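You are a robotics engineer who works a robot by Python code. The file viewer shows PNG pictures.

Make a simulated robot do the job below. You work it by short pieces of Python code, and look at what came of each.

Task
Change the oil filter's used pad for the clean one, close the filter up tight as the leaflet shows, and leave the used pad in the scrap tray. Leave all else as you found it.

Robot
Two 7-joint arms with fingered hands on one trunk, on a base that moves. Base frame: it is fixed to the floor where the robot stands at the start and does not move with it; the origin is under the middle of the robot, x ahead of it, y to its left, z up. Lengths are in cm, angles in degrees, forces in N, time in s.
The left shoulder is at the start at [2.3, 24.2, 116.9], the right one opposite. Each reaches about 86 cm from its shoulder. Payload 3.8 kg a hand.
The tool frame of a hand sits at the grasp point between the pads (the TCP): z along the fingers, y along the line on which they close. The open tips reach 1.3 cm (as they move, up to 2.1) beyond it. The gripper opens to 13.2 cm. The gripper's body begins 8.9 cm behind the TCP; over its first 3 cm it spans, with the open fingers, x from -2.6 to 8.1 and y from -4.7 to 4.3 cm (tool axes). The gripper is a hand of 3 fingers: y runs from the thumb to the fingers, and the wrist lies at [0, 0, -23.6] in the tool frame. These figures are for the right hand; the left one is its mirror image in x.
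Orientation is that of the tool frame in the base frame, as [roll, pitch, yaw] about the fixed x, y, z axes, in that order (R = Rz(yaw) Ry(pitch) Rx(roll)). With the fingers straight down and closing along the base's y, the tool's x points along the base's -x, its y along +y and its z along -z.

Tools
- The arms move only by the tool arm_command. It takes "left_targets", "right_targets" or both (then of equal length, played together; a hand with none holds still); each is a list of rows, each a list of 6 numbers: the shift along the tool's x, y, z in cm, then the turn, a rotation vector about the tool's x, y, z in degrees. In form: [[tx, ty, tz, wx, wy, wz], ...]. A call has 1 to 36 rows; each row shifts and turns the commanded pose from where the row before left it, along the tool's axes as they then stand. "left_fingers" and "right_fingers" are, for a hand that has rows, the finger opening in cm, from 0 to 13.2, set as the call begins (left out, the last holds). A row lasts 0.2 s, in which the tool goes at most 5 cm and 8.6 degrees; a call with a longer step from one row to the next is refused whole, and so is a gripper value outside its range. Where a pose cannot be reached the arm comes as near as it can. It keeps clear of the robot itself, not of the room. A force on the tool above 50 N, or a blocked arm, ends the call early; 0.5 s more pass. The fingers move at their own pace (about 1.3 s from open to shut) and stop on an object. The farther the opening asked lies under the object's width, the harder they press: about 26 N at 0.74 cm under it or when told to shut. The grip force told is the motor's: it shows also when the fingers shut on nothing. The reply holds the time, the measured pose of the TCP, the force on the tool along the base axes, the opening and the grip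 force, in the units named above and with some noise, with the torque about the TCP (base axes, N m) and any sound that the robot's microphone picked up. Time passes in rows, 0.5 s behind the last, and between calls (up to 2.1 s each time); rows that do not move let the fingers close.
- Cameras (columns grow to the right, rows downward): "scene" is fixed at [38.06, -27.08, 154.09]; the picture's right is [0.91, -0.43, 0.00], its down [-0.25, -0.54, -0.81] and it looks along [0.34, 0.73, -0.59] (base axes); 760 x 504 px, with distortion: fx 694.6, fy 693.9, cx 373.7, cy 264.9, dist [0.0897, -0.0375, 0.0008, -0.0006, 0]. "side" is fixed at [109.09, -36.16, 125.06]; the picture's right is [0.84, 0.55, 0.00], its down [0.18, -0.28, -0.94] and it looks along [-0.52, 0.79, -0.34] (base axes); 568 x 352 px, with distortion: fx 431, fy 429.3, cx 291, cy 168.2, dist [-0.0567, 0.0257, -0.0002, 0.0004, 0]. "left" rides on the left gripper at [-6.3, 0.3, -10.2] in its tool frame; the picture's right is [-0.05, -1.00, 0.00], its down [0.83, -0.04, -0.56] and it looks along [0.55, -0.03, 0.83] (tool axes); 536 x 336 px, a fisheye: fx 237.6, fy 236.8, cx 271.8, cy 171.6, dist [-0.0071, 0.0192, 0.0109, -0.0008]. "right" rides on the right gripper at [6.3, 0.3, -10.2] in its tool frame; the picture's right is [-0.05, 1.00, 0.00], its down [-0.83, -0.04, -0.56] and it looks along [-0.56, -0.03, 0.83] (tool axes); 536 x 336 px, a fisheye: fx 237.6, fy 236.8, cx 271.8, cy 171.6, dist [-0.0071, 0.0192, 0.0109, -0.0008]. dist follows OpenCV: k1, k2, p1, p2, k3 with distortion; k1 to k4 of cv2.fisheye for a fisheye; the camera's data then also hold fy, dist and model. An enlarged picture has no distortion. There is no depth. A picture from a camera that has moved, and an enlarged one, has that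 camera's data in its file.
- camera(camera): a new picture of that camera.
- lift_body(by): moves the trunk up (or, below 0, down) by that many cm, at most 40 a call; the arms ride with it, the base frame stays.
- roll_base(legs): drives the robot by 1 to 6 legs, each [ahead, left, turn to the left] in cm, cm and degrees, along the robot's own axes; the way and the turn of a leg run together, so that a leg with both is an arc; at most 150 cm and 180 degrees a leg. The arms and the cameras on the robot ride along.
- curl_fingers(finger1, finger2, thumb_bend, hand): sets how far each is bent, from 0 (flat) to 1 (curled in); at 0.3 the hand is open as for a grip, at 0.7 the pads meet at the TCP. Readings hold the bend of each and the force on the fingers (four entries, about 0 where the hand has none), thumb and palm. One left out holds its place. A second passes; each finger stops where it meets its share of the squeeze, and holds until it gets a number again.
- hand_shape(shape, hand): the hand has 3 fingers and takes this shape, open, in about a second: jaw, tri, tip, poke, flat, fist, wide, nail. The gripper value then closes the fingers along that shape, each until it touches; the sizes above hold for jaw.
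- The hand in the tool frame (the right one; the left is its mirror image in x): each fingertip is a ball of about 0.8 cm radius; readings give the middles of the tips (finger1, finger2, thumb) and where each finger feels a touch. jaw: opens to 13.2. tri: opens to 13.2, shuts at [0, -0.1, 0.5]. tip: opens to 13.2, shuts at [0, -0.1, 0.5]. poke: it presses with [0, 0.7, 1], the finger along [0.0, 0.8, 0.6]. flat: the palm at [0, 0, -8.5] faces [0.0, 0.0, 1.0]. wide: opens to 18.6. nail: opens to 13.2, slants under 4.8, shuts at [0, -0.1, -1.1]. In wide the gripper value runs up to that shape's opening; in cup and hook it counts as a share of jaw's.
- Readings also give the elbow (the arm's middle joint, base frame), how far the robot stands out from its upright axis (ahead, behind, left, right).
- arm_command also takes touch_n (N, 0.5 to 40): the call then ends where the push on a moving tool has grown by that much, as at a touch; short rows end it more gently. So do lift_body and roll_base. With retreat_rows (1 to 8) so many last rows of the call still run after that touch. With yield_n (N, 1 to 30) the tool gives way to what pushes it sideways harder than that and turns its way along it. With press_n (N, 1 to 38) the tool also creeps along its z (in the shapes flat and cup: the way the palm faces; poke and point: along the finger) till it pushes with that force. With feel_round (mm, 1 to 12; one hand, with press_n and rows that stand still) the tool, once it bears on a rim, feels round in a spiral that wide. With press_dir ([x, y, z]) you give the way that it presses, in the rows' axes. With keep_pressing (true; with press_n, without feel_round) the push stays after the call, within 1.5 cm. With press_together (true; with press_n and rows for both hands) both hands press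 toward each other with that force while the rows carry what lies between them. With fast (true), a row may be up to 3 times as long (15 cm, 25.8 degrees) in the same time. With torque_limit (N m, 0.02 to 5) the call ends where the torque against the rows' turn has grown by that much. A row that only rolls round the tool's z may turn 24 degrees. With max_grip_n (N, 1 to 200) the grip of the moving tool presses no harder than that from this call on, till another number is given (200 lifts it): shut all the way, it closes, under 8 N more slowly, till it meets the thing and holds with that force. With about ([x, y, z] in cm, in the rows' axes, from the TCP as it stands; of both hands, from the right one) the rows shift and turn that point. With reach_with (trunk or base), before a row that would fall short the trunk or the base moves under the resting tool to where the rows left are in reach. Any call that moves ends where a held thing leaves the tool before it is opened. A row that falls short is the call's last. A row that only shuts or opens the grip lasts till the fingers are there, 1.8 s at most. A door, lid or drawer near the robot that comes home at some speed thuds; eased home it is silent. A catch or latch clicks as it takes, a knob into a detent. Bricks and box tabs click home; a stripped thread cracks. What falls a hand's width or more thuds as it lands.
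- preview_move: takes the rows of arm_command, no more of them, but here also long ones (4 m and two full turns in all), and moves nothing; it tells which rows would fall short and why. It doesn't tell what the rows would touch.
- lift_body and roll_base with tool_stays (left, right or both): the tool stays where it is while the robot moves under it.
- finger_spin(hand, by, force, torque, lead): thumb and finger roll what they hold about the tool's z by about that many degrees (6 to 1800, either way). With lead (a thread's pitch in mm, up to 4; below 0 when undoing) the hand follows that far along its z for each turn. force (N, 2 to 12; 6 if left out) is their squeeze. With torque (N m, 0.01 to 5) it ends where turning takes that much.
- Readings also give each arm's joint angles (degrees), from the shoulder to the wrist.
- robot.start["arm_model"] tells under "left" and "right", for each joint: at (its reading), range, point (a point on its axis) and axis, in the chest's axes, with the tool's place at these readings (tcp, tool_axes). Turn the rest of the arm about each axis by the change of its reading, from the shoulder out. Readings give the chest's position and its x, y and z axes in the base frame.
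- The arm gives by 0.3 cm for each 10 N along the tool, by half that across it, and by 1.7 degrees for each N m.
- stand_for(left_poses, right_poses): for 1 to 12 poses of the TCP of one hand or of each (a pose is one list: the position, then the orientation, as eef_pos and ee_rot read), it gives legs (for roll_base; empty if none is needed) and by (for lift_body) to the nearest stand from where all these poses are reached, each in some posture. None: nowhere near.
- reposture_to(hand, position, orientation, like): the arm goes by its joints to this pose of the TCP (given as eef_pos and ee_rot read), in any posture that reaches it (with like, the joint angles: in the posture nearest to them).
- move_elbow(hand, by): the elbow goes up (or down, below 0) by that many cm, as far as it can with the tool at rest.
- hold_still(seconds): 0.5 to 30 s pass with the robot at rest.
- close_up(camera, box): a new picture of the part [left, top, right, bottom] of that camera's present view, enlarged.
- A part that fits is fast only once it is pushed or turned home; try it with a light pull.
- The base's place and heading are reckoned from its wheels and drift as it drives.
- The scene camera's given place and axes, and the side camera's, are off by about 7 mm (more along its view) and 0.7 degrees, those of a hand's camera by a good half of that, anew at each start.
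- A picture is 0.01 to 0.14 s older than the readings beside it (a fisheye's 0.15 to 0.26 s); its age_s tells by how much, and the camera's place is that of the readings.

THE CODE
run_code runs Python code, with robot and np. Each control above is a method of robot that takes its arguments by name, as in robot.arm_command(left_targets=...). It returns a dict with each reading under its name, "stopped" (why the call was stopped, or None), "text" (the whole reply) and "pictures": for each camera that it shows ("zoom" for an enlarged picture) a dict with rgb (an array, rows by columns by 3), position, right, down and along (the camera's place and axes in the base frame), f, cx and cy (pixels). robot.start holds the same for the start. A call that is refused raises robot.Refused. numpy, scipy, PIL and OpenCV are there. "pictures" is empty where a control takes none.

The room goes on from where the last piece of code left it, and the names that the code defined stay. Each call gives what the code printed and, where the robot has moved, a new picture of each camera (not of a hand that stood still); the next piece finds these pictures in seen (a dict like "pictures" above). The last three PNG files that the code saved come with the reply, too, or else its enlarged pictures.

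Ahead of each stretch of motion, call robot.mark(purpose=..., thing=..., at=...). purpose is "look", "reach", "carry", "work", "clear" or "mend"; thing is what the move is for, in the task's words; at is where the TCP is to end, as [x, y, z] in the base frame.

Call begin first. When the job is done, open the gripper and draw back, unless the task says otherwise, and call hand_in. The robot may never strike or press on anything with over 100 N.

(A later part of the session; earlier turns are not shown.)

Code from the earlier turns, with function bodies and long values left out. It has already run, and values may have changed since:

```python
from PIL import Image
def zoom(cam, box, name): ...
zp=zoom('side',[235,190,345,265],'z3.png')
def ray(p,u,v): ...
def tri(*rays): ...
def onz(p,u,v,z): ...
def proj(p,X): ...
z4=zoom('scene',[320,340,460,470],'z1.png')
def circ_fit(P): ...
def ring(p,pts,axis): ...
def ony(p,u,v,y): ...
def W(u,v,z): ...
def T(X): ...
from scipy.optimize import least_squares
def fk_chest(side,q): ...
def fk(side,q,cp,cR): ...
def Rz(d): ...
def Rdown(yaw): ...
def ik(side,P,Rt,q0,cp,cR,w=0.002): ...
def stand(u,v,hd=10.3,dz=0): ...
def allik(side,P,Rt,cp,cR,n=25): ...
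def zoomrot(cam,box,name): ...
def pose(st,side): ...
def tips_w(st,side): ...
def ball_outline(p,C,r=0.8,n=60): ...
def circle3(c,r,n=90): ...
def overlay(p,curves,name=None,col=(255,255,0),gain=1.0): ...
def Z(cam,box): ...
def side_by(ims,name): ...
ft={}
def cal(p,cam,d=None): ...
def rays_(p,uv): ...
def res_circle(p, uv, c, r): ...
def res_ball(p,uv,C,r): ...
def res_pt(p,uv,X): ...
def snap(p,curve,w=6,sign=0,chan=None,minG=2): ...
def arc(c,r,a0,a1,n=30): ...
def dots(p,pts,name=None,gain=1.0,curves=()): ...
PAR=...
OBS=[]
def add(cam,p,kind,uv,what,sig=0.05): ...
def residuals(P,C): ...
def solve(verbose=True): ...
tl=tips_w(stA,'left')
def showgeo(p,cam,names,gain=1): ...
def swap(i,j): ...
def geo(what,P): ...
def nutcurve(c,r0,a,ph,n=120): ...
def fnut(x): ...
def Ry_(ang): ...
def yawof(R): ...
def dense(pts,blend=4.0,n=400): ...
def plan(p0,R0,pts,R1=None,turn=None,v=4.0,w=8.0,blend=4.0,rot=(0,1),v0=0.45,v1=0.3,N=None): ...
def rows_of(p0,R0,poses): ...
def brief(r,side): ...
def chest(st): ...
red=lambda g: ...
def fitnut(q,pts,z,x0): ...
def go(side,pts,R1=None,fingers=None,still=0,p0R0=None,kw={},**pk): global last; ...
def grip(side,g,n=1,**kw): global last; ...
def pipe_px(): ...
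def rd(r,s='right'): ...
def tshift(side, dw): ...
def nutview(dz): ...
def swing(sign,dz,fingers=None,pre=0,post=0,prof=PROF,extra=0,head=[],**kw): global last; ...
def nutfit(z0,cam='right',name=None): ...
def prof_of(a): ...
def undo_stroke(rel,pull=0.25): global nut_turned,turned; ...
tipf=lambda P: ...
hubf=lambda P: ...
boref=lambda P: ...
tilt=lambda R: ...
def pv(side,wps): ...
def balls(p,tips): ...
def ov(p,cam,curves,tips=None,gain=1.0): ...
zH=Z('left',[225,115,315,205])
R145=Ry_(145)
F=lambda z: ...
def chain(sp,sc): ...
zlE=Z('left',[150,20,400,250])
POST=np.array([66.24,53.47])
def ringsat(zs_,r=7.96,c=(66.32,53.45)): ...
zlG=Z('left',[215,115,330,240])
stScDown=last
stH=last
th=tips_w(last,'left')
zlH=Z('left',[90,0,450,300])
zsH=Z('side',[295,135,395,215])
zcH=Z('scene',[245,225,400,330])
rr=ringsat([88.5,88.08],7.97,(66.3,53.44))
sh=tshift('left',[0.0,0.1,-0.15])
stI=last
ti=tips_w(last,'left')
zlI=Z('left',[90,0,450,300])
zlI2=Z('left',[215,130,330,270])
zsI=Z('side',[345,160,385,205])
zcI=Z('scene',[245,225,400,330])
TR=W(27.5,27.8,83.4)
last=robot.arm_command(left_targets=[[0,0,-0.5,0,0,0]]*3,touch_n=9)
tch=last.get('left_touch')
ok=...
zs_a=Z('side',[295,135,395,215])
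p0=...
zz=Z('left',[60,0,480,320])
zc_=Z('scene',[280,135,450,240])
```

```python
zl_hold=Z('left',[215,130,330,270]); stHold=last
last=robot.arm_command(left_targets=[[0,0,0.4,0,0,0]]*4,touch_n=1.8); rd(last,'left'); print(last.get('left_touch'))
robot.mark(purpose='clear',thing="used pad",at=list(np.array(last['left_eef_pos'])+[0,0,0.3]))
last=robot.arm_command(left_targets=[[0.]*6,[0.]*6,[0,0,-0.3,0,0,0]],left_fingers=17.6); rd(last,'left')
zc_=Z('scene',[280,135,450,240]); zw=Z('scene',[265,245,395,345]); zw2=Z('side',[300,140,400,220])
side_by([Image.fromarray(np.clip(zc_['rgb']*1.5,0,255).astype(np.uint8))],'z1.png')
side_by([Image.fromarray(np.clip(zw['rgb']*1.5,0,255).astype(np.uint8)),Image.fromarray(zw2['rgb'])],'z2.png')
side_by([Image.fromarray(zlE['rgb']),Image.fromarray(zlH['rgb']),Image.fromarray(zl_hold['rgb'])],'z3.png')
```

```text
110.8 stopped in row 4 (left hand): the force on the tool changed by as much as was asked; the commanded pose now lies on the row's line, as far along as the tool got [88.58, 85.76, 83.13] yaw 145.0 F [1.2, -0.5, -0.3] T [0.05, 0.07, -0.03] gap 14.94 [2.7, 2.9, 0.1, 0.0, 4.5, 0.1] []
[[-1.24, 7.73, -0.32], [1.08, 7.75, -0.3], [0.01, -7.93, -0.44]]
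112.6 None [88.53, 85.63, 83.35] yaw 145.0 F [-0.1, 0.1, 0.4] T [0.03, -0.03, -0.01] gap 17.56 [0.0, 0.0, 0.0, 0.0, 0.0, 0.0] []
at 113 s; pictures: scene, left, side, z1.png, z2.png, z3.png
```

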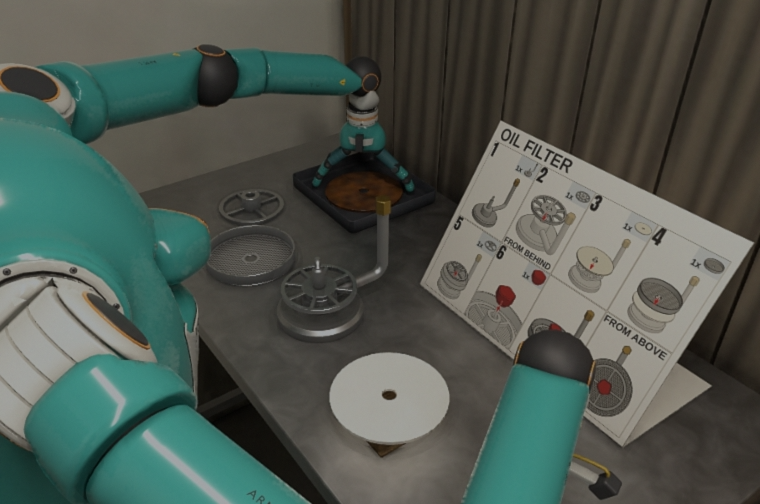

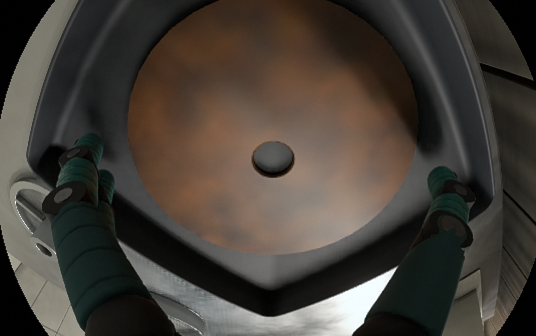

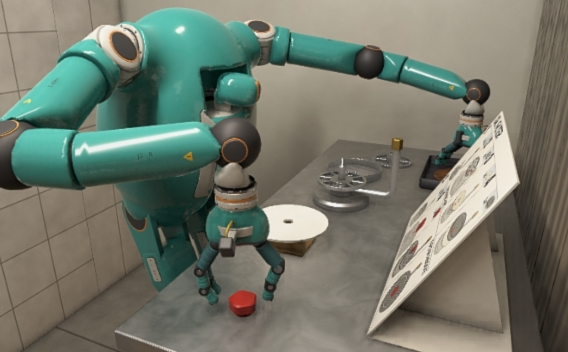

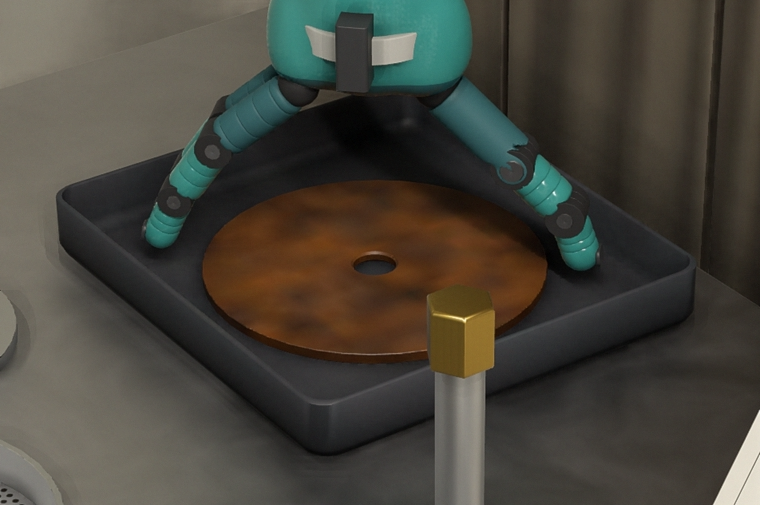

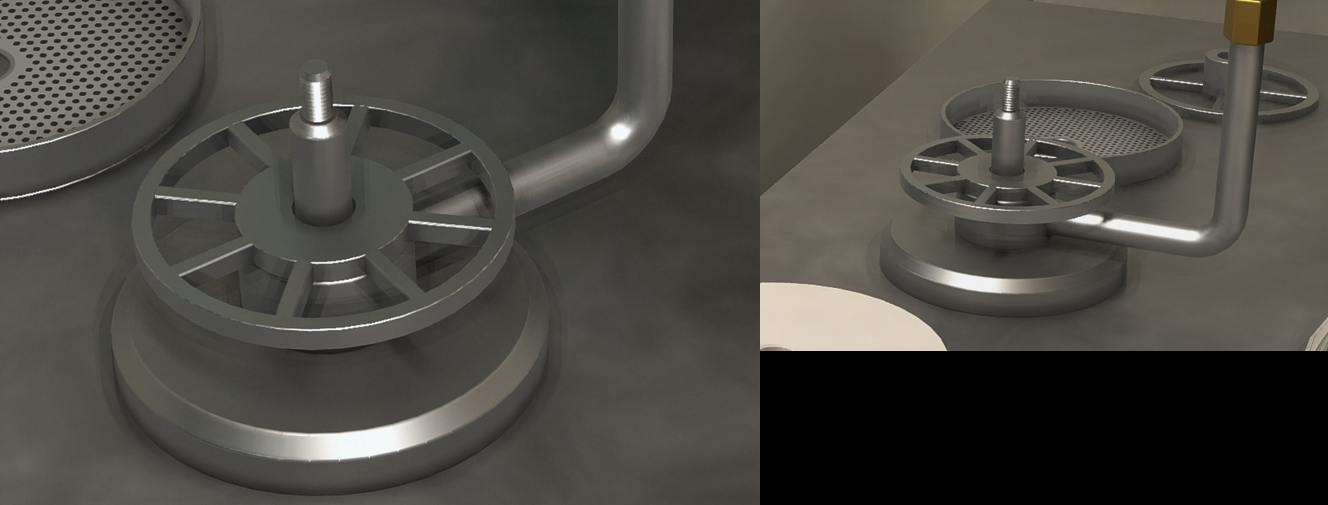

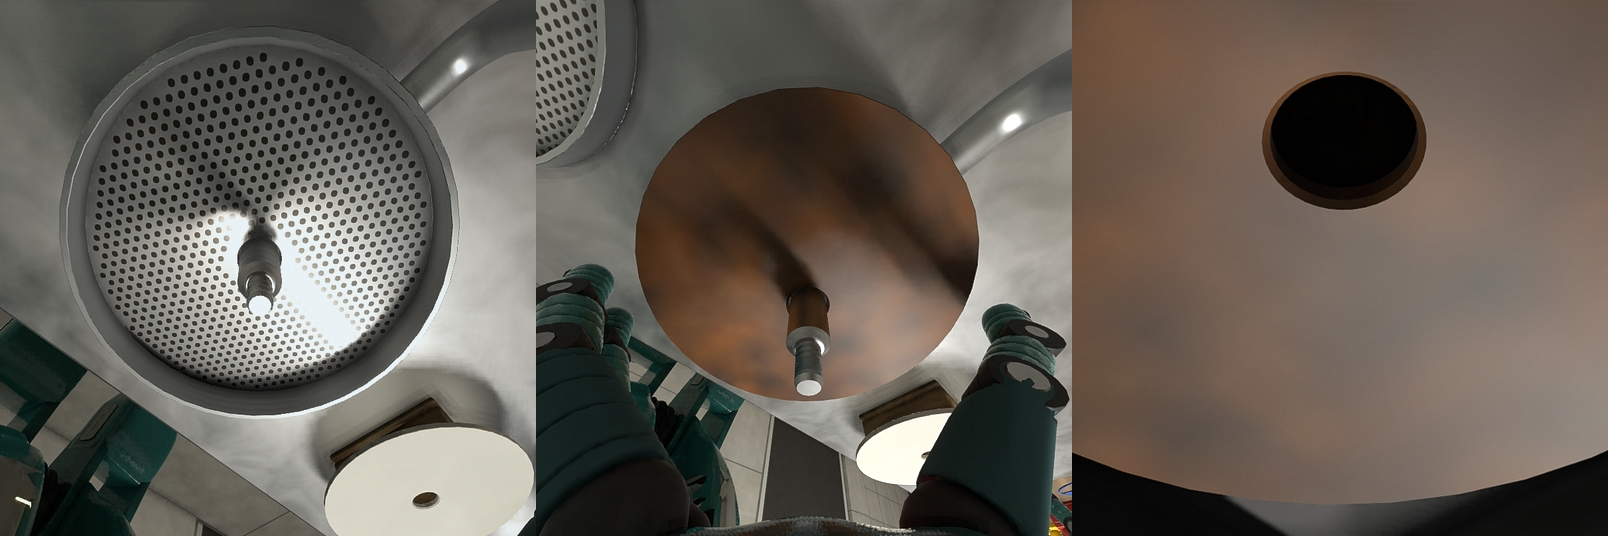

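```python
PAR.update(z_upad=88.5,ux=66.3,uy=53.44)
upadf=lambda P: ([P['ux'],P['uy'],P['z_upad']],P['r_pad'])
OBS[:]=[o for o in OBS if not (o[0]=='left' and o[2]=='ball')]
add('left',zlE,'pt',(260.5,305),tipf,0.15); add('left',zlE,'circ',[(60,228),(260,27),(458,225),(255,415)],'rim',0.15)
add('left',zlE,'circ',[(413,501),(439,498),(426,492),(426,507)],'hole',0.15); add('left',zlE,'circ',[(325,500),(440,425),(534,478)],'pad',0.15)
add('left',zlG,'pt',(265,446),tipf,0.3); add('left',zlI2,'pt',(268,471),tipf,0.3); add('left',zH,'pt',(288,422),tipf,0.3)
add('left',zlH,'pt',(272,387),tipf,0.3); add('left',zlH,'circ',[(99,245),(272,87),(443,245),(240,399),(150,133),(400,137)],upadf,0.2)
add('scene',zcH,'circ',[(118,300),(604,285),(360,439),(420,143),(250,165)],upadf,0.03)
add('left',ft['lT'],'ball',[(108,320),(125,265),(175,228),(235,216),(290,232)],(tl[2],'rT'),0.5)
add('left',ft['lF'],'ball',[(245,140),(295,127),(345,143),(380,178),(393,215)],(tl[0],'rF'),0.5)
solve()
c4=cal(z4,'scene'); cp_=cal(zp,'side'); C0=np.array([PAR['px'],PAR['py'],0])
print('plinth corner',T(onz(c4,347,457,82.3))-T(C0))
for uv in [(124,264),(340,313),(405,225)]: print('side plinth',T(onz(cp_,*uv,82.3))-T(C0))
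for uv in [(129,248),(346,292),(357,284)]: print('side body',T(onz(cp_,*uv,83.0))-T(C0))
```

```text
{'fx': ((66.33), (0.05)), 'fy': ((53.42), (0.07)), 'z_rim': ((90.64), (0.09)), 'r_rim': ((7.96), (0.03)), 'z_ring': ((89.53), (0.11)), 'r_ring': ((6.3), (0.04)), 'px': ((66.82), (0.06)), 'py': ((29.21), (0.12)), 'z_pad': ((86.71), (0.11)), 'r_pad': ((7.92), (0.03)), 'r_hole': ((1.06), (0.02)), 'rT': ((0.78), (0.02)), 'rF': ((0.72), (0.02)), 'z_nut': ((94.28), (0.09)), 'z_tab': ((82.36), (0.13)), 'r_base': ((6.98), (0.06)), 'qx': ((78.44), (0.08)), 'qy': ((55.69), (0.15)), 'z_pipe': ((99.7), (0.11)), 'sx': ((66.3), (0.04)), 'sy': ((53.47), (0.05)), 'gx': ((66.27), (0.04)), 'gy': ((53.45), (0.05)), 'z_tip': ((93.43), (0.08)), 'z_hub': ((91.69), (0.09)), 'r_hub': ((1.78), (0.02)), 'r_bore': ((0.99), (0.03)), 'tx': ((66.26), (0.04)), 'ty': ((53.4), (0.05)), 'z_upad': ((88.51), (0.1)), 'ux': ((66.24), (0.04)), 'uy': ((53.35), (0.06))}
{'left': array([ 0.04,  0.12, -0.02, -0.36,  0.02,  0.12]), 'right': array([ 0.06, -0.03, -0.02, -0.04,  0.27,  0.05]), 'scene': array([ 0.34, -0.11, -1.76,  0.08, -0.23, -0.12]), 'side': array([ 0.32, -0.77,  0.42, -0.08,  0.28, -0.75])}
[('right', 'ball', 2.7), ('right', 'ball', 1.8), ('right', 'ball', 1.9), ('scene', 'rim', 1.0), ('side', 'rim', 3.3), ('scene', 'ring', 0.6), ('scene', 'base', 0.9), ('side', 'base', 1.8), ('scene', 'pad', 0.8), ('side', 'pad', 0.4), ('scene', 'hole', 1.5), ('scene', 'nut', 0.9), ('side', 'nut', 0.7), ('scene', 'pipe', 0.1), ('side', 'pipe', 0.1), ('side', 'pt', 0.2), ('side', 'pt', 0.4), ('side', 'pt', 1.1), ('scene', 'pt', 0.6), ('scene', 'pt', 0.3), ('scene', 'pt', 0.1), ('right', 'ball', 1.9), ('right', 'ball', 1.1), ('right', 'ball', 5.0), ('right', 'ring', 1.6), ('right', 'rim', 1.1), ('left', 'ring', 1.6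), ('right', 'nut', 1.1), ('right', 'hole', 1.4), ('right', 'pad', 0.8), ('scene', 'pt', 0.6), ('side', 'pt', 0.7), ('left', 'pt', 0.3), ('scene', 'circ', 0.5), ('scene', 'circ', 0.5), ('side', 'circ', 0.3), ('left', 'circ', 0.5), ('left', 'pt', 1.0), ('left', 'rim', 1.1), ('left', 'hole', 1.5), ('left', 'pad', 0.9), ('left', 'pt', 1.1), ('left', 'pt', 3.7), ('left', 'pt', 1.2), ('left', 'pt', 1.2), ('left', 'circ', 1.3), ('scene', 'circ', 1.1), ('left', 'ball', 1.0), ('left', 'ball', 1.0)]
plinth corner [-4.75 -4.87 82.3 ]
side plinth [-4.92 -4.85 82.3 ]
side plinth [ 4.88 -4.73 82.3 ]
side plinth [ 4.83  3.25 82.3 ]
side body [-4.78 -4.65 83.  ]
side body [ 4.92 -4.2  83.  ]
side body [ 5.11 -3.43 83.  ]
at 113 s; pictures: none, as the robot has not moved
```

```python
CP=np.array([66.82,29.2,85.8])
p0,R0=pose(last,'left')
pts=[[p0[0],p0[1],92.],W(-1,19,96.5),[*CP[:2],95.5],CP]
bl=[4,9,5]
ps=plan(p0,R0,pts,R145,blend=bl); print(len(ps))
tipsT=np.array([[-1.2,9.55,-0.9],[1.2,9.55,-0.9],[0,-9.7,-1.1]])
for p,R in ps: print(T(p).round(1),'thumb',T(p+R@tipsT[2]).round(1))
print(robot.preview_move(left_targets=rows_of(p0,R0,ps))['text'])
```

```text
24
[27.6 27.7 85.8] thumb [34.5 20.8 86.8]
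[27.5 27.7 89.4] thumb [34.3 20.8 90.4]
[25.2 27.  92.2] thumb [32.  20.1 93.3]
[21.6 25.9 93. ] thumb [28.4 19.  94. ]
[17.9 24.7 93.5] thumb [24.7 17.8 94.6]
[14.2 23.6 94.1] thumb [21.1 16.7 95.2]
[10.6 22.5 94.7] thumb [17.4 15.6 95.7]
[ 6.9 21.4 95.3] thumb [13.7 14.5 96.3]
[ 3.5 19.7 95.8] thumb [10.3 12.8 96.8]
[ 0.7 17.  96.1] thumb [ 7.5 10.1 97.2]
[-1.  13.6 96.3] thumb [ 5.9  6.7 97.4]
[-1.6  9.7 96.3] thumb [ 5.2  2.9 97.4]
[-1.9  5.9 96.2] thumb [ 5.  -1.  97.3]
[-2.1  2.  96.1] thumb [ 4.7 -4.9 97.2]
[-2.4 -1.9 96. ] thumb [ 4.5 -8.8 97.1]
[-2.6 -5.7 95.9] thumb [  4.2 -12.6  97. ]
[-2.9 -9.6 95.8] thumb [  3.9 -16.5  96.9]
[ -3.1 -13.5  95.7] thumb [  3.7 -20.4  96.8]
[ -3.4 -17.3  95.7] thumb [  3.4 -24.2  96.7]
[ -3.6 -21.2  95.2] thumb [  3.2 -28.1  96.3]
[ -3.8 -23.6  92.6] thumb [  3.  -30.5  93.7]
[ -3.8 -23.9  89.6] thumb [  3.  -30.8  90.7]
[ -3.8 -23.9  87.3] thumb [  3.  -30.8  88.4]
[ -3.8 -23.9  85.8] thumb [  3.  -30.8  86.9]
every row is in reach
left fingertips at the last pose, as now bent (base frame): [[59.5, 35.9, 86.8], [58.1, 33.9, 86.8], [74.7, 23.8, 87.1]]
at 113 s; pictures: scene, side
```

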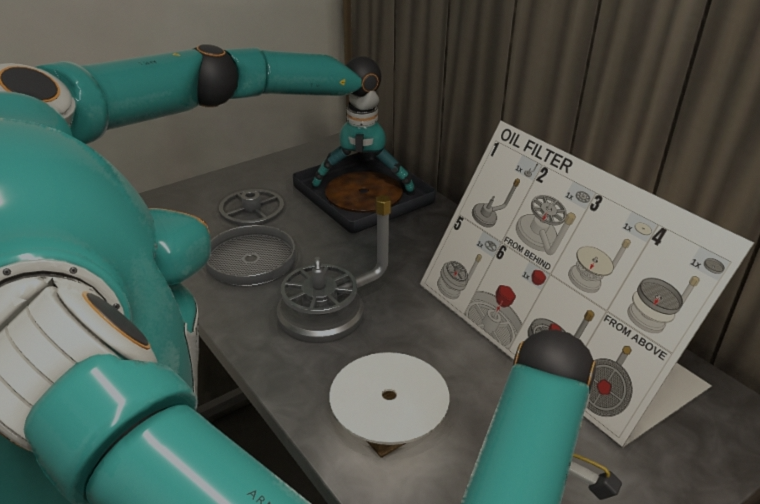

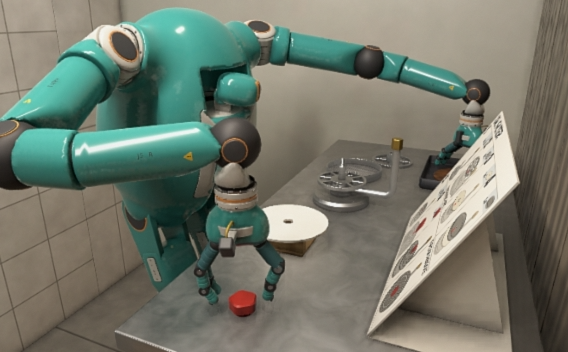

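```python
robot.mark(purpose='reach',thing="clean pad",at=list(CP))
go('left',pts,R145,blend=bl,still=1); brief(last,'left')
stJ=last; tj=tips_w(last,'left')
zlJ=Z('left',[90,0,450,300]); zlJ2=Z('left',[215,130,330,270]); zcJ=Z('scene',[310,340,470,460])
pc=[circle3(*geo('pad',PAR),240),circle3(*geo('hole',PAR))]
side_by([ov(zlJ,'left',pc),ov(zlJ2,'left',pc)],'z1.png'); side_by([ov(zcJ,'scene',pc,tj)],'z2.png')
```

```text
t 117.8 stopped None
  left eef_pos [66.76, 29.16, 85.98]
  left ee_rot [180.0, 0.0, -124.9]
  left force [-0.5, -0.4, 0.3]
  left torque [0.03, -0.02, -0.02]
  left finger_gap 17.56
  left gripper_force 0.1
  left finger forces [0.0, 0.0, 0.1, 0.0, 0.0, 0.1]
  left fingertips [[-1.16, 9.71, -0.91], [1.17, 9.75, -0.98], [0.07, -9.63, -1.06]]
  left joint angles [94.5, 13.6, -81.4, 86.5, -96.7, 81.5, 56.4]
  left elbow [64.45, 58.78, 114.16]
  * left joints allow a turn about the tool's z of [220.0, -130.0]
  yaw 145.1 chest [28.9, 40.11, 117.28]
at 118 s; pictures: scene, left, side, z1.png, z2.png
```

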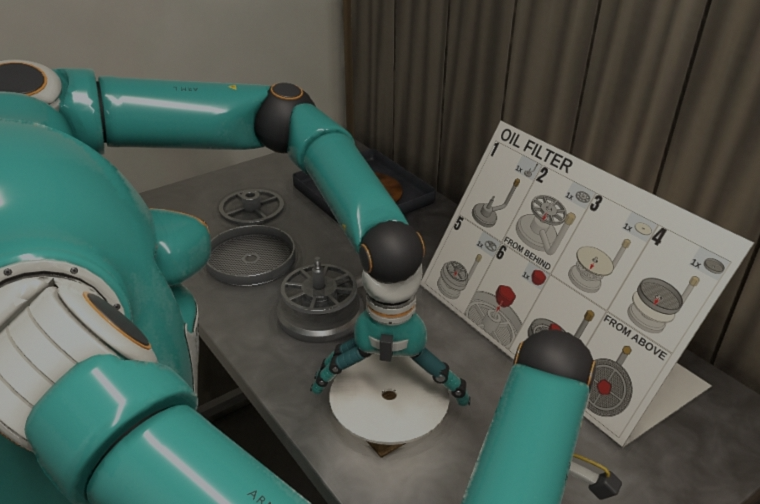

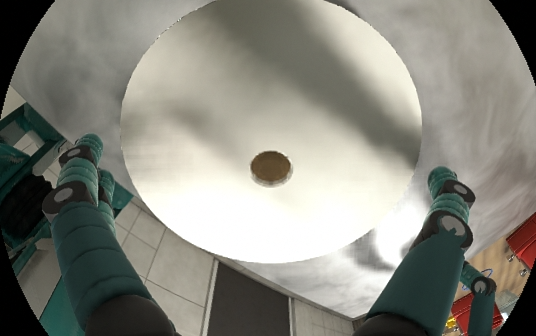

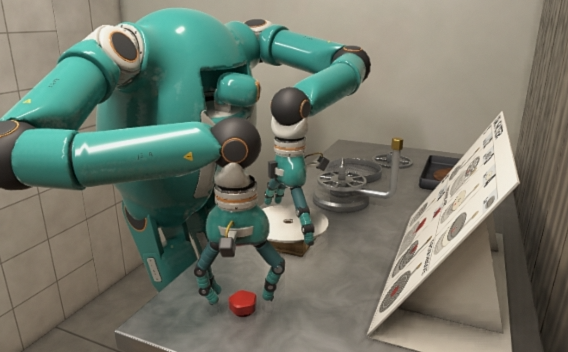

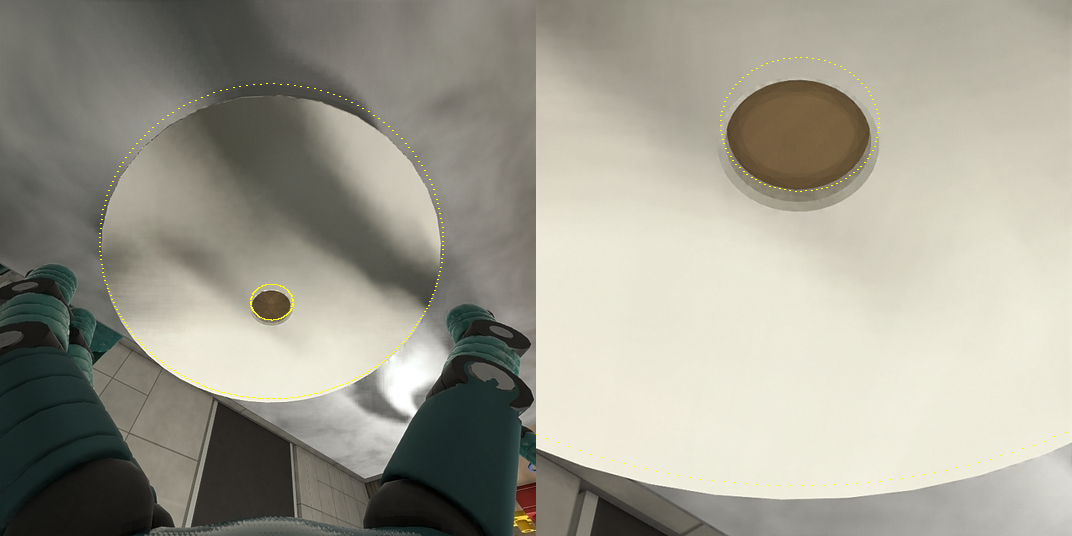

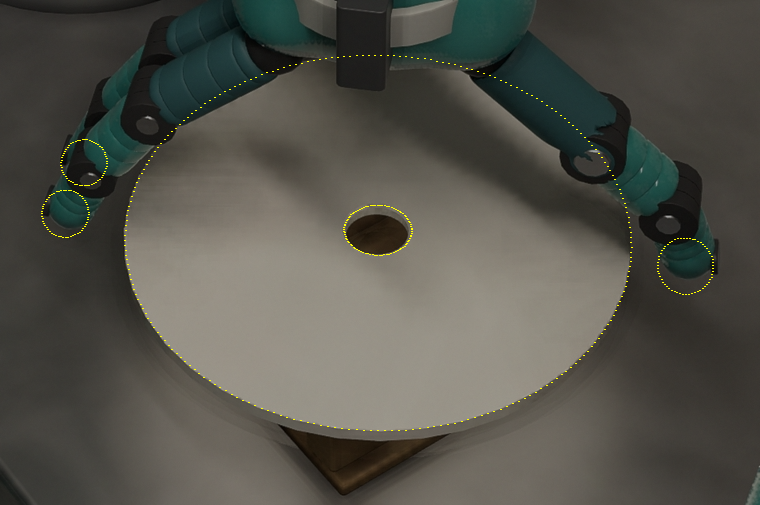

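```python
def fit_in_tool(p,cam,st,sets,z0):
    """sets: [(pts,r,dz)], common centre; returns centre in tool frame and in base frame"""
    q=cal(p,cam); P,R=pose(st,cam)
    def f(x): return np.concatenate([res_circle(q,np.array(pts,float),x+[0,0,dz],r) for pts,r,dz in sets])
    s=least_squares(f,np.r_[P[:2],z0],loss='soft_l1',f_scale=0.1); return R.T@(s.x-P), s.x, float(np.median(np.abs(s.fun)))
def autofit(p,cam,st,c0,r,w=12,sign=0,chan=None,arcs=None,name=None,minG=1.5):
    q=cal(p,cam); c=np.array(c0,float)
    for ww in (w,5,3):
        cur=circle3(c,r,120) if arcs is None else None
        pts=snap(q,cur,w=ww,sign=sign,chan=chan,minG=minG)
        t,c,e=fit_in_tool(p,cam,st,[(pts,r,0)],c[2])
    if name: dots(q,pts,name,curves=[circle3(c,r,200)])
    return t,c,e,len(pts)
brown=lambda g: g[...,0]-g[...,2]
print('used, before closing',autofit(zlH,'left',stH,[66.24,53.35,88.5],7.93,sign=-1,chan=brown,name='z1.png'))
print('used, gripped',autofit(zlI,'left',stI,[66.24,53.35,88.5],7.93,sign=-1,chan=brown,name='z2.png'))
print('clean',autofit(zlJ,'left',stJ,[66.6,28.95,86.6],7.93,sign=-1,chan=lambda g:g[...,1]*3-g[...,2]*2.5,name='z3.png',minG=0.7))
```

```text
used, before closing (array([-0.02,  0.03, -0.72]), array([66.19, 53.37, 88.43]), 0.04040671494488009, 120)
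used, gripped (array([ 0.16, -0.01, -1.01]), array([66.2 , 53.32, 88.67]), 0.0392255933495244, 112)
clean (array([ 0.2 ,  0.  , -0.78]), array([66.65, 29.  , 86.76]), 0.039565826526004245, 119)
at 118 s; pictures: z1.png, z2.png, z3.png
```

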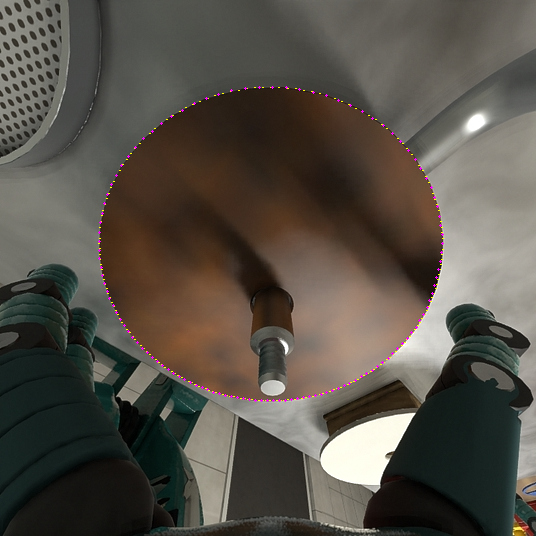

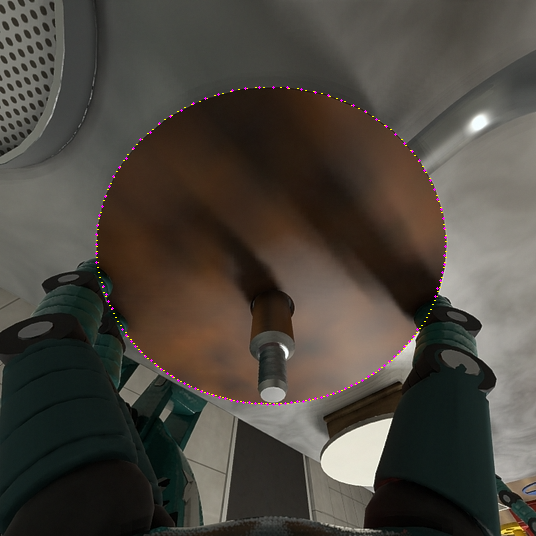

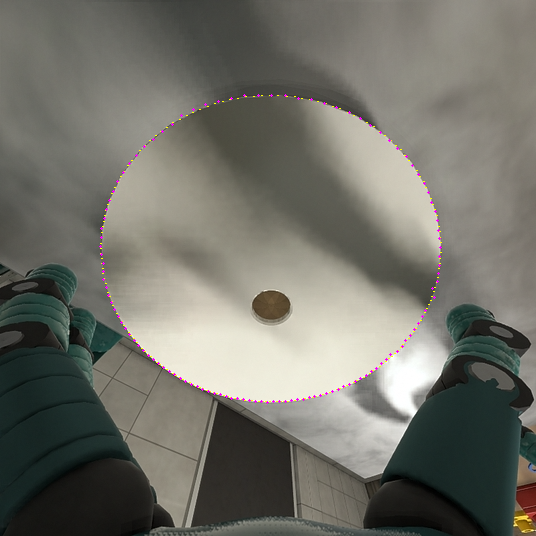

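```python
last=robot.arm_command(left_targets=[[0.15,0,0.27,0,0,0]]+[[0.]*6]*6,left_fingers=13.0,max_grip_n=6); brief(last,'left')
stK=last
zlK=Z('left',[90,0,450,300]); zlK2=Z('left',[215,130,330,270])
white=lambda g:g[...,1]*3-g[...,2]*2.5
print('clean',autofit(zlK,'left',stK,[66.65,29.0,86.75],7.93,sign=-1,chan=white,name='z1.png',minG=0.7))
Image.fromarray(zlK2['rgb']).save('z2.png')
```

```text
t 119.3 stopped None
  left eef_pos [66.66, 29.17, 85.73]
  left ee_rot [179.9, -0.1, -124.9]
  left force [0.0, -0.2, 1.5]
  left torque [-0.01, -0.01, 0.0]
  left finger_gap 15.28
  left gripper_force 6.1
  left finger forces [2.8, 3.3, 0.0, 0.1, 6.3, 0.1]
  left fingertips [[-1.22, 8.49, -0.11], [1.25, 8.55, -0.09], [0.08, -8.61, -0.25]]
  left joint angles [94.3, 13.5, -81.6, 86.5, -96.8, 81.4, 56.5]
  left elbow [64.27, 58.79, 114.1]
  * left_mean force [-0.28, 0.15, 1.34]
  * left_touch [[-1.17, 7.69, -0.72], [1.08, 7.67, -0.69], [0.01, -7.84, -0.7]]
  * right_mean force [-0.31, 0.24, -0.15]
  * left joints allow a turn about the tool's z of [220.0, -130.0]
  yaw 145.1 chest [28.89, 40.1, 117.28]
clean (array([-0.  ,  0.02, -1.16]), array([66.65, 29.18, 86.9 ]), 0.04714280661676428, 111)
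at 119 s; pictures: scene, left, side, z1.png, z2.png
```

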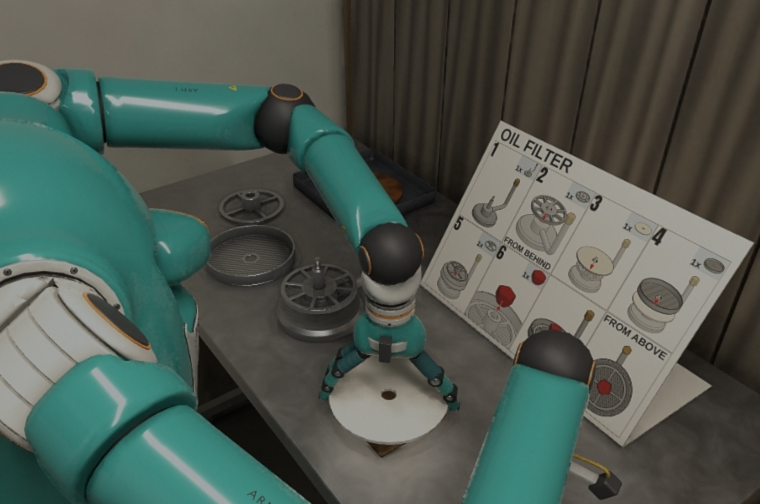

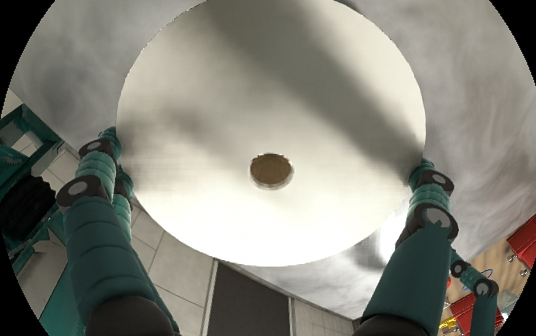

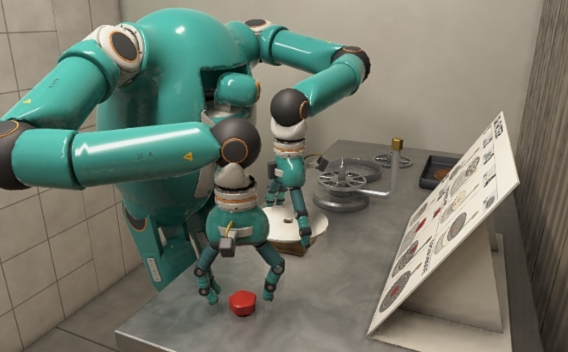

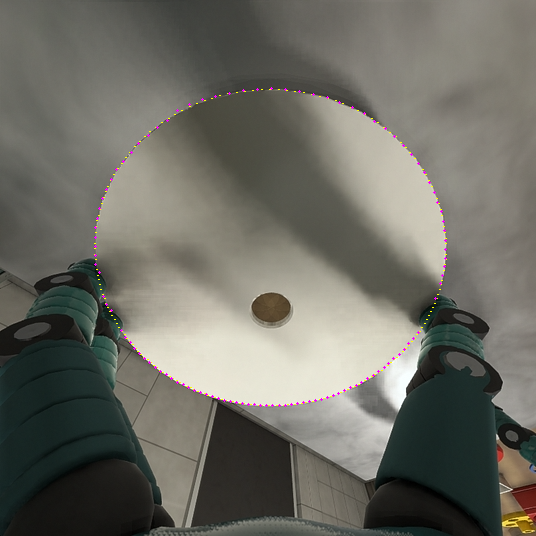

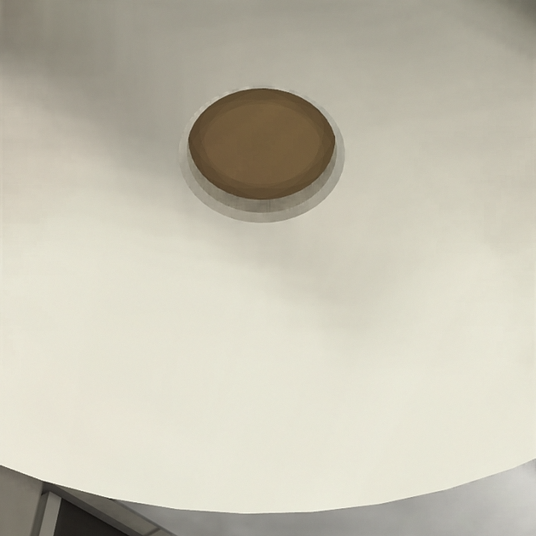

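```python
POST=np.array([66.23,53.40])
robot.mark(purpose='carry',thing="clean pad",at=[*POST,87.55])
last=robot.arm_command(left_targets=[[0,0,-0.5,0,0,0]]*2); rd(last,'left'); print(last.get('left_touch'))
tch=last.get('left_touch')
ok=(not last['stopped']) and -4<last['left_force'][2] and tch is not None and len(tch)==3 and max(t[2] for t in tch)<-0.25
if ok:
    p0,_=pose(last,'left')
    go('left',[[p0[0],p0[1],95.5],F(96.3),F(93.5)],R145,blend=[6,2.0],v0=0.3,still=2); brief(last,'left')
stL=last
zlL=Z('left',[90,0,450,300]); zlL2=Z('left',[215,130,330,270]); zcL2=Z('scene',[295,240,345,290]); zsL2=Z('side',[295,125,395,205])
tcl=autofit(zlL,'left',stL,[*POST,94.5],7.93,sign=-1,chan=white,minG=0.7); print(tcl)
side_by([ov(zlL2,'left',[circle3(tipf(PAR),0.4),circle3(tcl[1],1.06)]),ov(zcL2,'scene',[circle3(tipf(PAR),0.4),circle3(tcl[1],1.06)])],'z1.png')
side_by([ov(zsL2,'side',[circle3(tipf(PAR),0.4),circle3(tcl[1],1.06),circle3(tcl[1],7.93,200)])],'z2.png')
```

```text
120.0 None [66.64, 29.25, 86.67] yaw 145.1 F [0.5, -0.3, 0.2] T [0.01, -0.03, -0.02] gap 15.28 [2.8, 3.3, 0.0, 0.1, 6.2, 0.0] []
[[-1.17, 7.67, -0.64], [1.09, 7.76, -0.67], [0.01, -7.81, -0.72]]
t 122.7 stopped None
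  left eef_pos [66.28, 53.35, 93.34]
  left ee_rot [180.0, -0.1, -124.9]
  left force [-0.6, -0.5, -0.1]
  left torque [0.02, -0.01, -0.04]
  left finger_gap 15.27
  left gripper_force 6.9
  left finger forces [2.6, 3.3, 0.1, 0.1, 6.0, 0.1]
  left fingertips [[-1.22, 8.49, -0.11], [1.25, 8.55, -0.09], [0.02, -8.45, -0.17]]
  left joint angles [87.4, 58.0, -72.2, 122.5, -90.9, 86.2, 47.2]
  left elbow [59.37, 82.49, 119.12]
  * left_mean force [0.47, -0.49, -0.37]
  * left_touch [[-1.18, 7.63, -0.57], [1.09, 7.65, -0.58], [0.02, -7.69, -0.65]]
  * right_mean force [0.26, -0.18, -0.09]
  * left joints allow a turn about the tool's z of [220.0, -120.0]
  yaw 145.1 chest [28.89, 40.1, 117.28]
(array([ 0.14,  0.07, -1.01]), array([66.14, 53.27, 94.35]), 0.08006133517033272, 113)
at 123 s; pictures: scene, left, side, z1.png, z2.png
```

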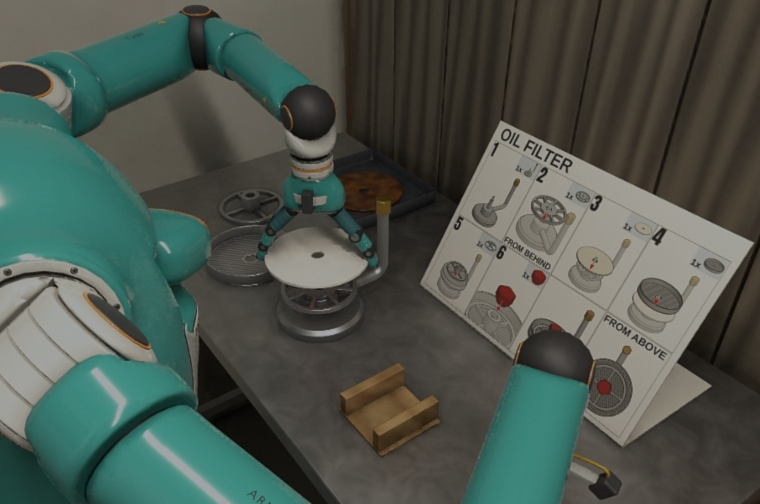

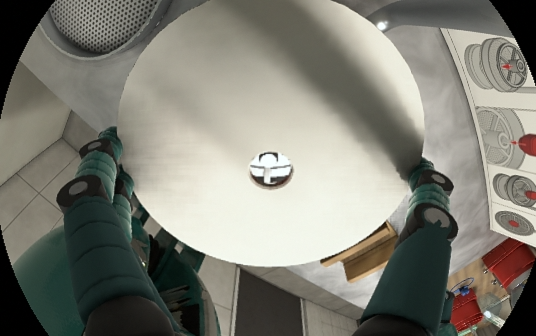

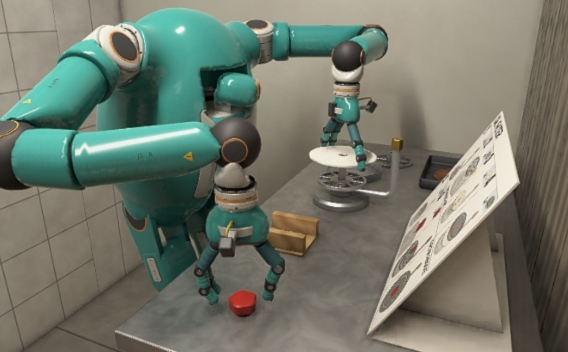

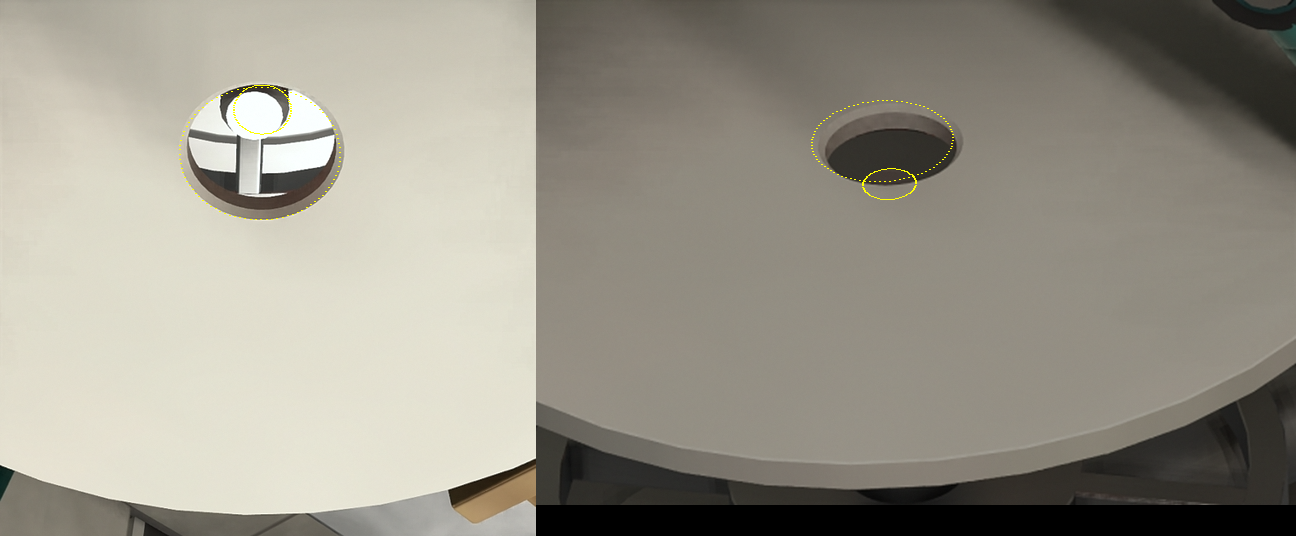

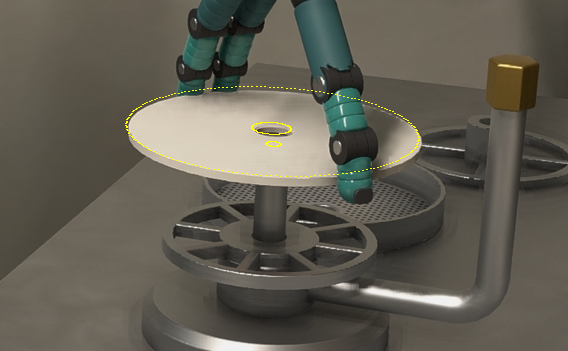

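```python
sh=tshift('left',[0,0.15,-0.2])
last=robot.arm_command(left_targets=[[*sh,0,0,0]]+[[0,0,0.48,0,0,0]]*12,touch_n=2.5); rd(last,'left'); print(last.get('left_touch'))
zlM=Z('left',[215,130,330,270]); zsM=Z('side',[295,135,395,215]); zcM=Z('scene',[245,225,400,330])
rr=ringsat([88.5,88.08],7.93,(66.27,53.40))
side_by([Image.fromarray(zlM['rgb']),ov(zcM,'scene',rr)],'z1.png'); side_by([ov(zsM,'side',rr)],'z2.png')
```

```text
126.2 stopped in row 13 (left hand): the force on the tool changed by as much as was asked; the commanded pose now lies on the row's line, as far along as the tool got [66.29, 53.44, 87.63] yaw 145.1 F [0.2, -0.5, 1.1] T [-0.05, -0.07, 0.01] gap 15.49 [2.7, 4.0, 0.0, 0.1, 6.9, 0.1] []
[[-1.23, 7.75, -0.76], [1.11, 7.69, -0.74], [0.01, -7.71, -0.68]]
at 126 s; pictures: scene, left, side, z1.png, z2.png
```

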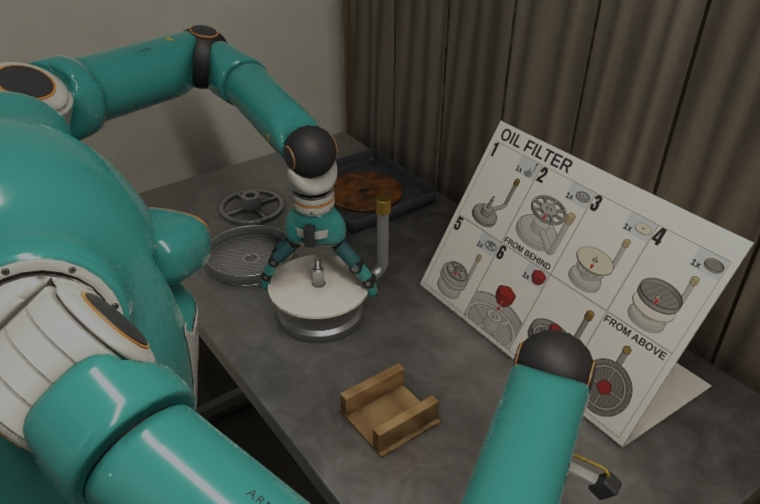

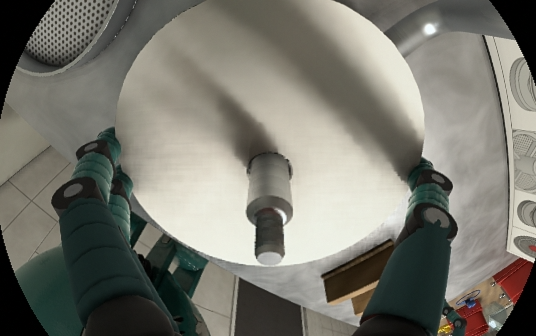

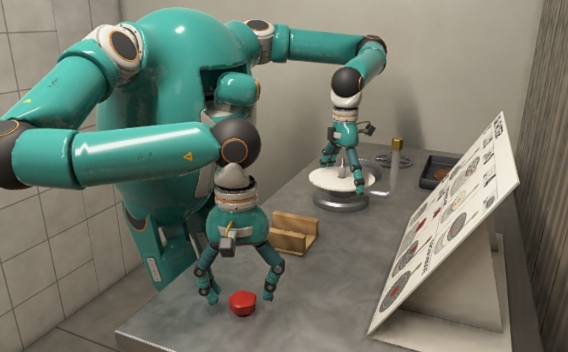

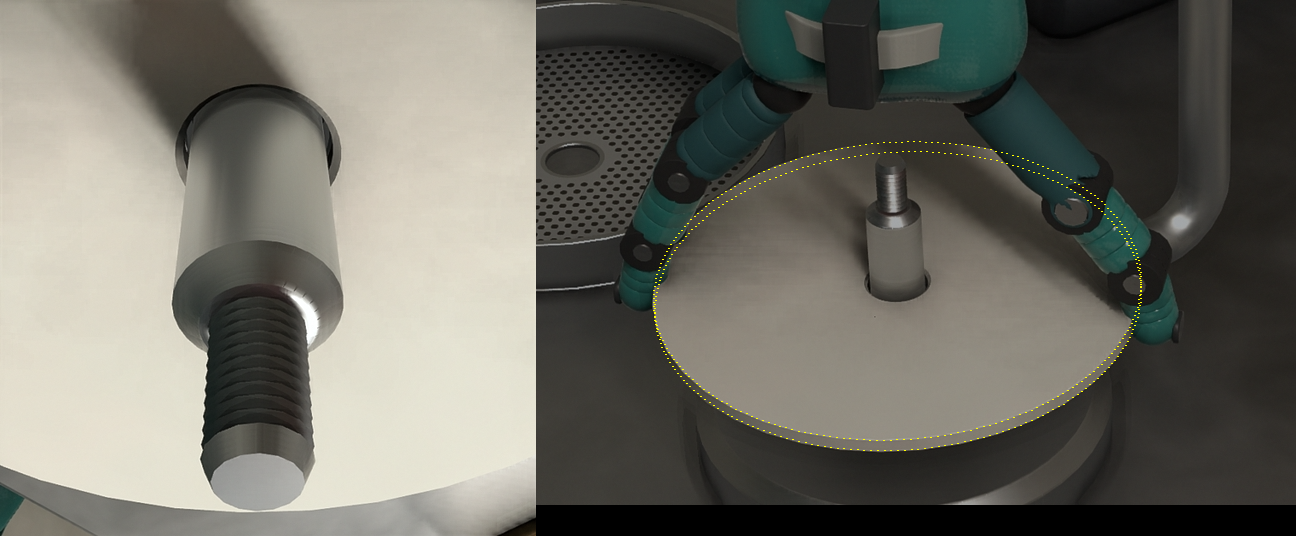

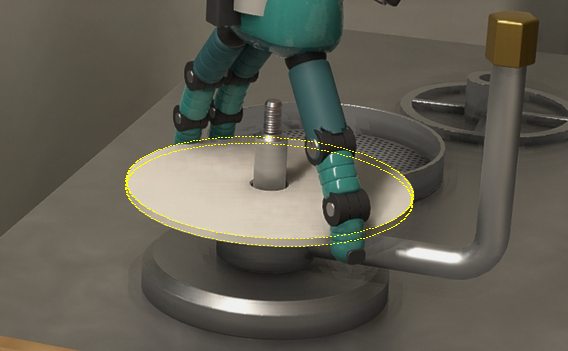

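```python
stPadDown=last
p0,_=pose(last,'left')
robot.mark(purpose='clear',thing="clean pad",at=[p0[0],p0[1],88.0])
last=robot.arm_command(left_targets=[[0.]*6,[0,0,-0.3,0,0,0]],left_fingers=17.6); rd(last,'left')
SCp=np.array(stScDown['left_eef_pos'])+[0,0,0.02]
robot.mark(purpose='reach',thing="oil filter's mesh screen",at=list(SCp))
p0,_=pose(last,'left')
go('left',[[p0[0],p0[1],93.0],[*SCp[:2],92.5],SCp],R145,blend=[3,4],still=2); brief(last,'left')
stN=last
zlN_=Z('left',[215,115,330,240]); zlN2=Z('left',[90,0,450,300]); zcN=Z('scene',[200,200,400,345])
side_by([Image.fromarray(zlN_['rgb']),Image.fromarray(zlG['rgb'])],'z1.png')
side_by([Image.fromarray(zlN2['rgb']),Image.fromarray(zcN['rgb'])],'z2.png')
```

```text
127.7 None [66.38, 53.36, 87.83] yaw 144.9 F [0.0, 0.8, 0.3] T [-0.03, -0.01, -0.01] gap 17.5 [0.1, 0.0, 0.1, 0.1, 0.0, 0.0] []
t 130.2 stopped None
  left eef_pos [60.36, 73.47, 82.96]
  left ee_rot [-179.7, -0.1, -125.0]
  left force [0.0, -0.1, -0.5]
  left torque [0.0, -0.01, 0.01]
  left finger_gap 17.5
  left gripper_force 0.0
  left finger forces [0.0, 0.1, 0.0, 0.0, 0.0, 0.0]
  left fingertips [[-1.22, 9.48, -0.87], [1.2, 9.53, -0.9], [-0.05, -9.73, -1.14]]
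  left joint angles [64.1, 90.8, -78.1, 130.7, -103.7, 64.5, 22.7]
  left elbow [43.99, 94.45, 119.97]
  * left_mean force [-0.29, 0.29, 0.12]
  * right_mean force [0.14, 0.38, 0.02]
  * left joints allow a turn about the tool's z of [190.0, -150.0]
  yaw 145.0 chest [28.92, 40.05, 117.38]
at 130 s; pictures: scene, left, side, z1.png, z2.png
```

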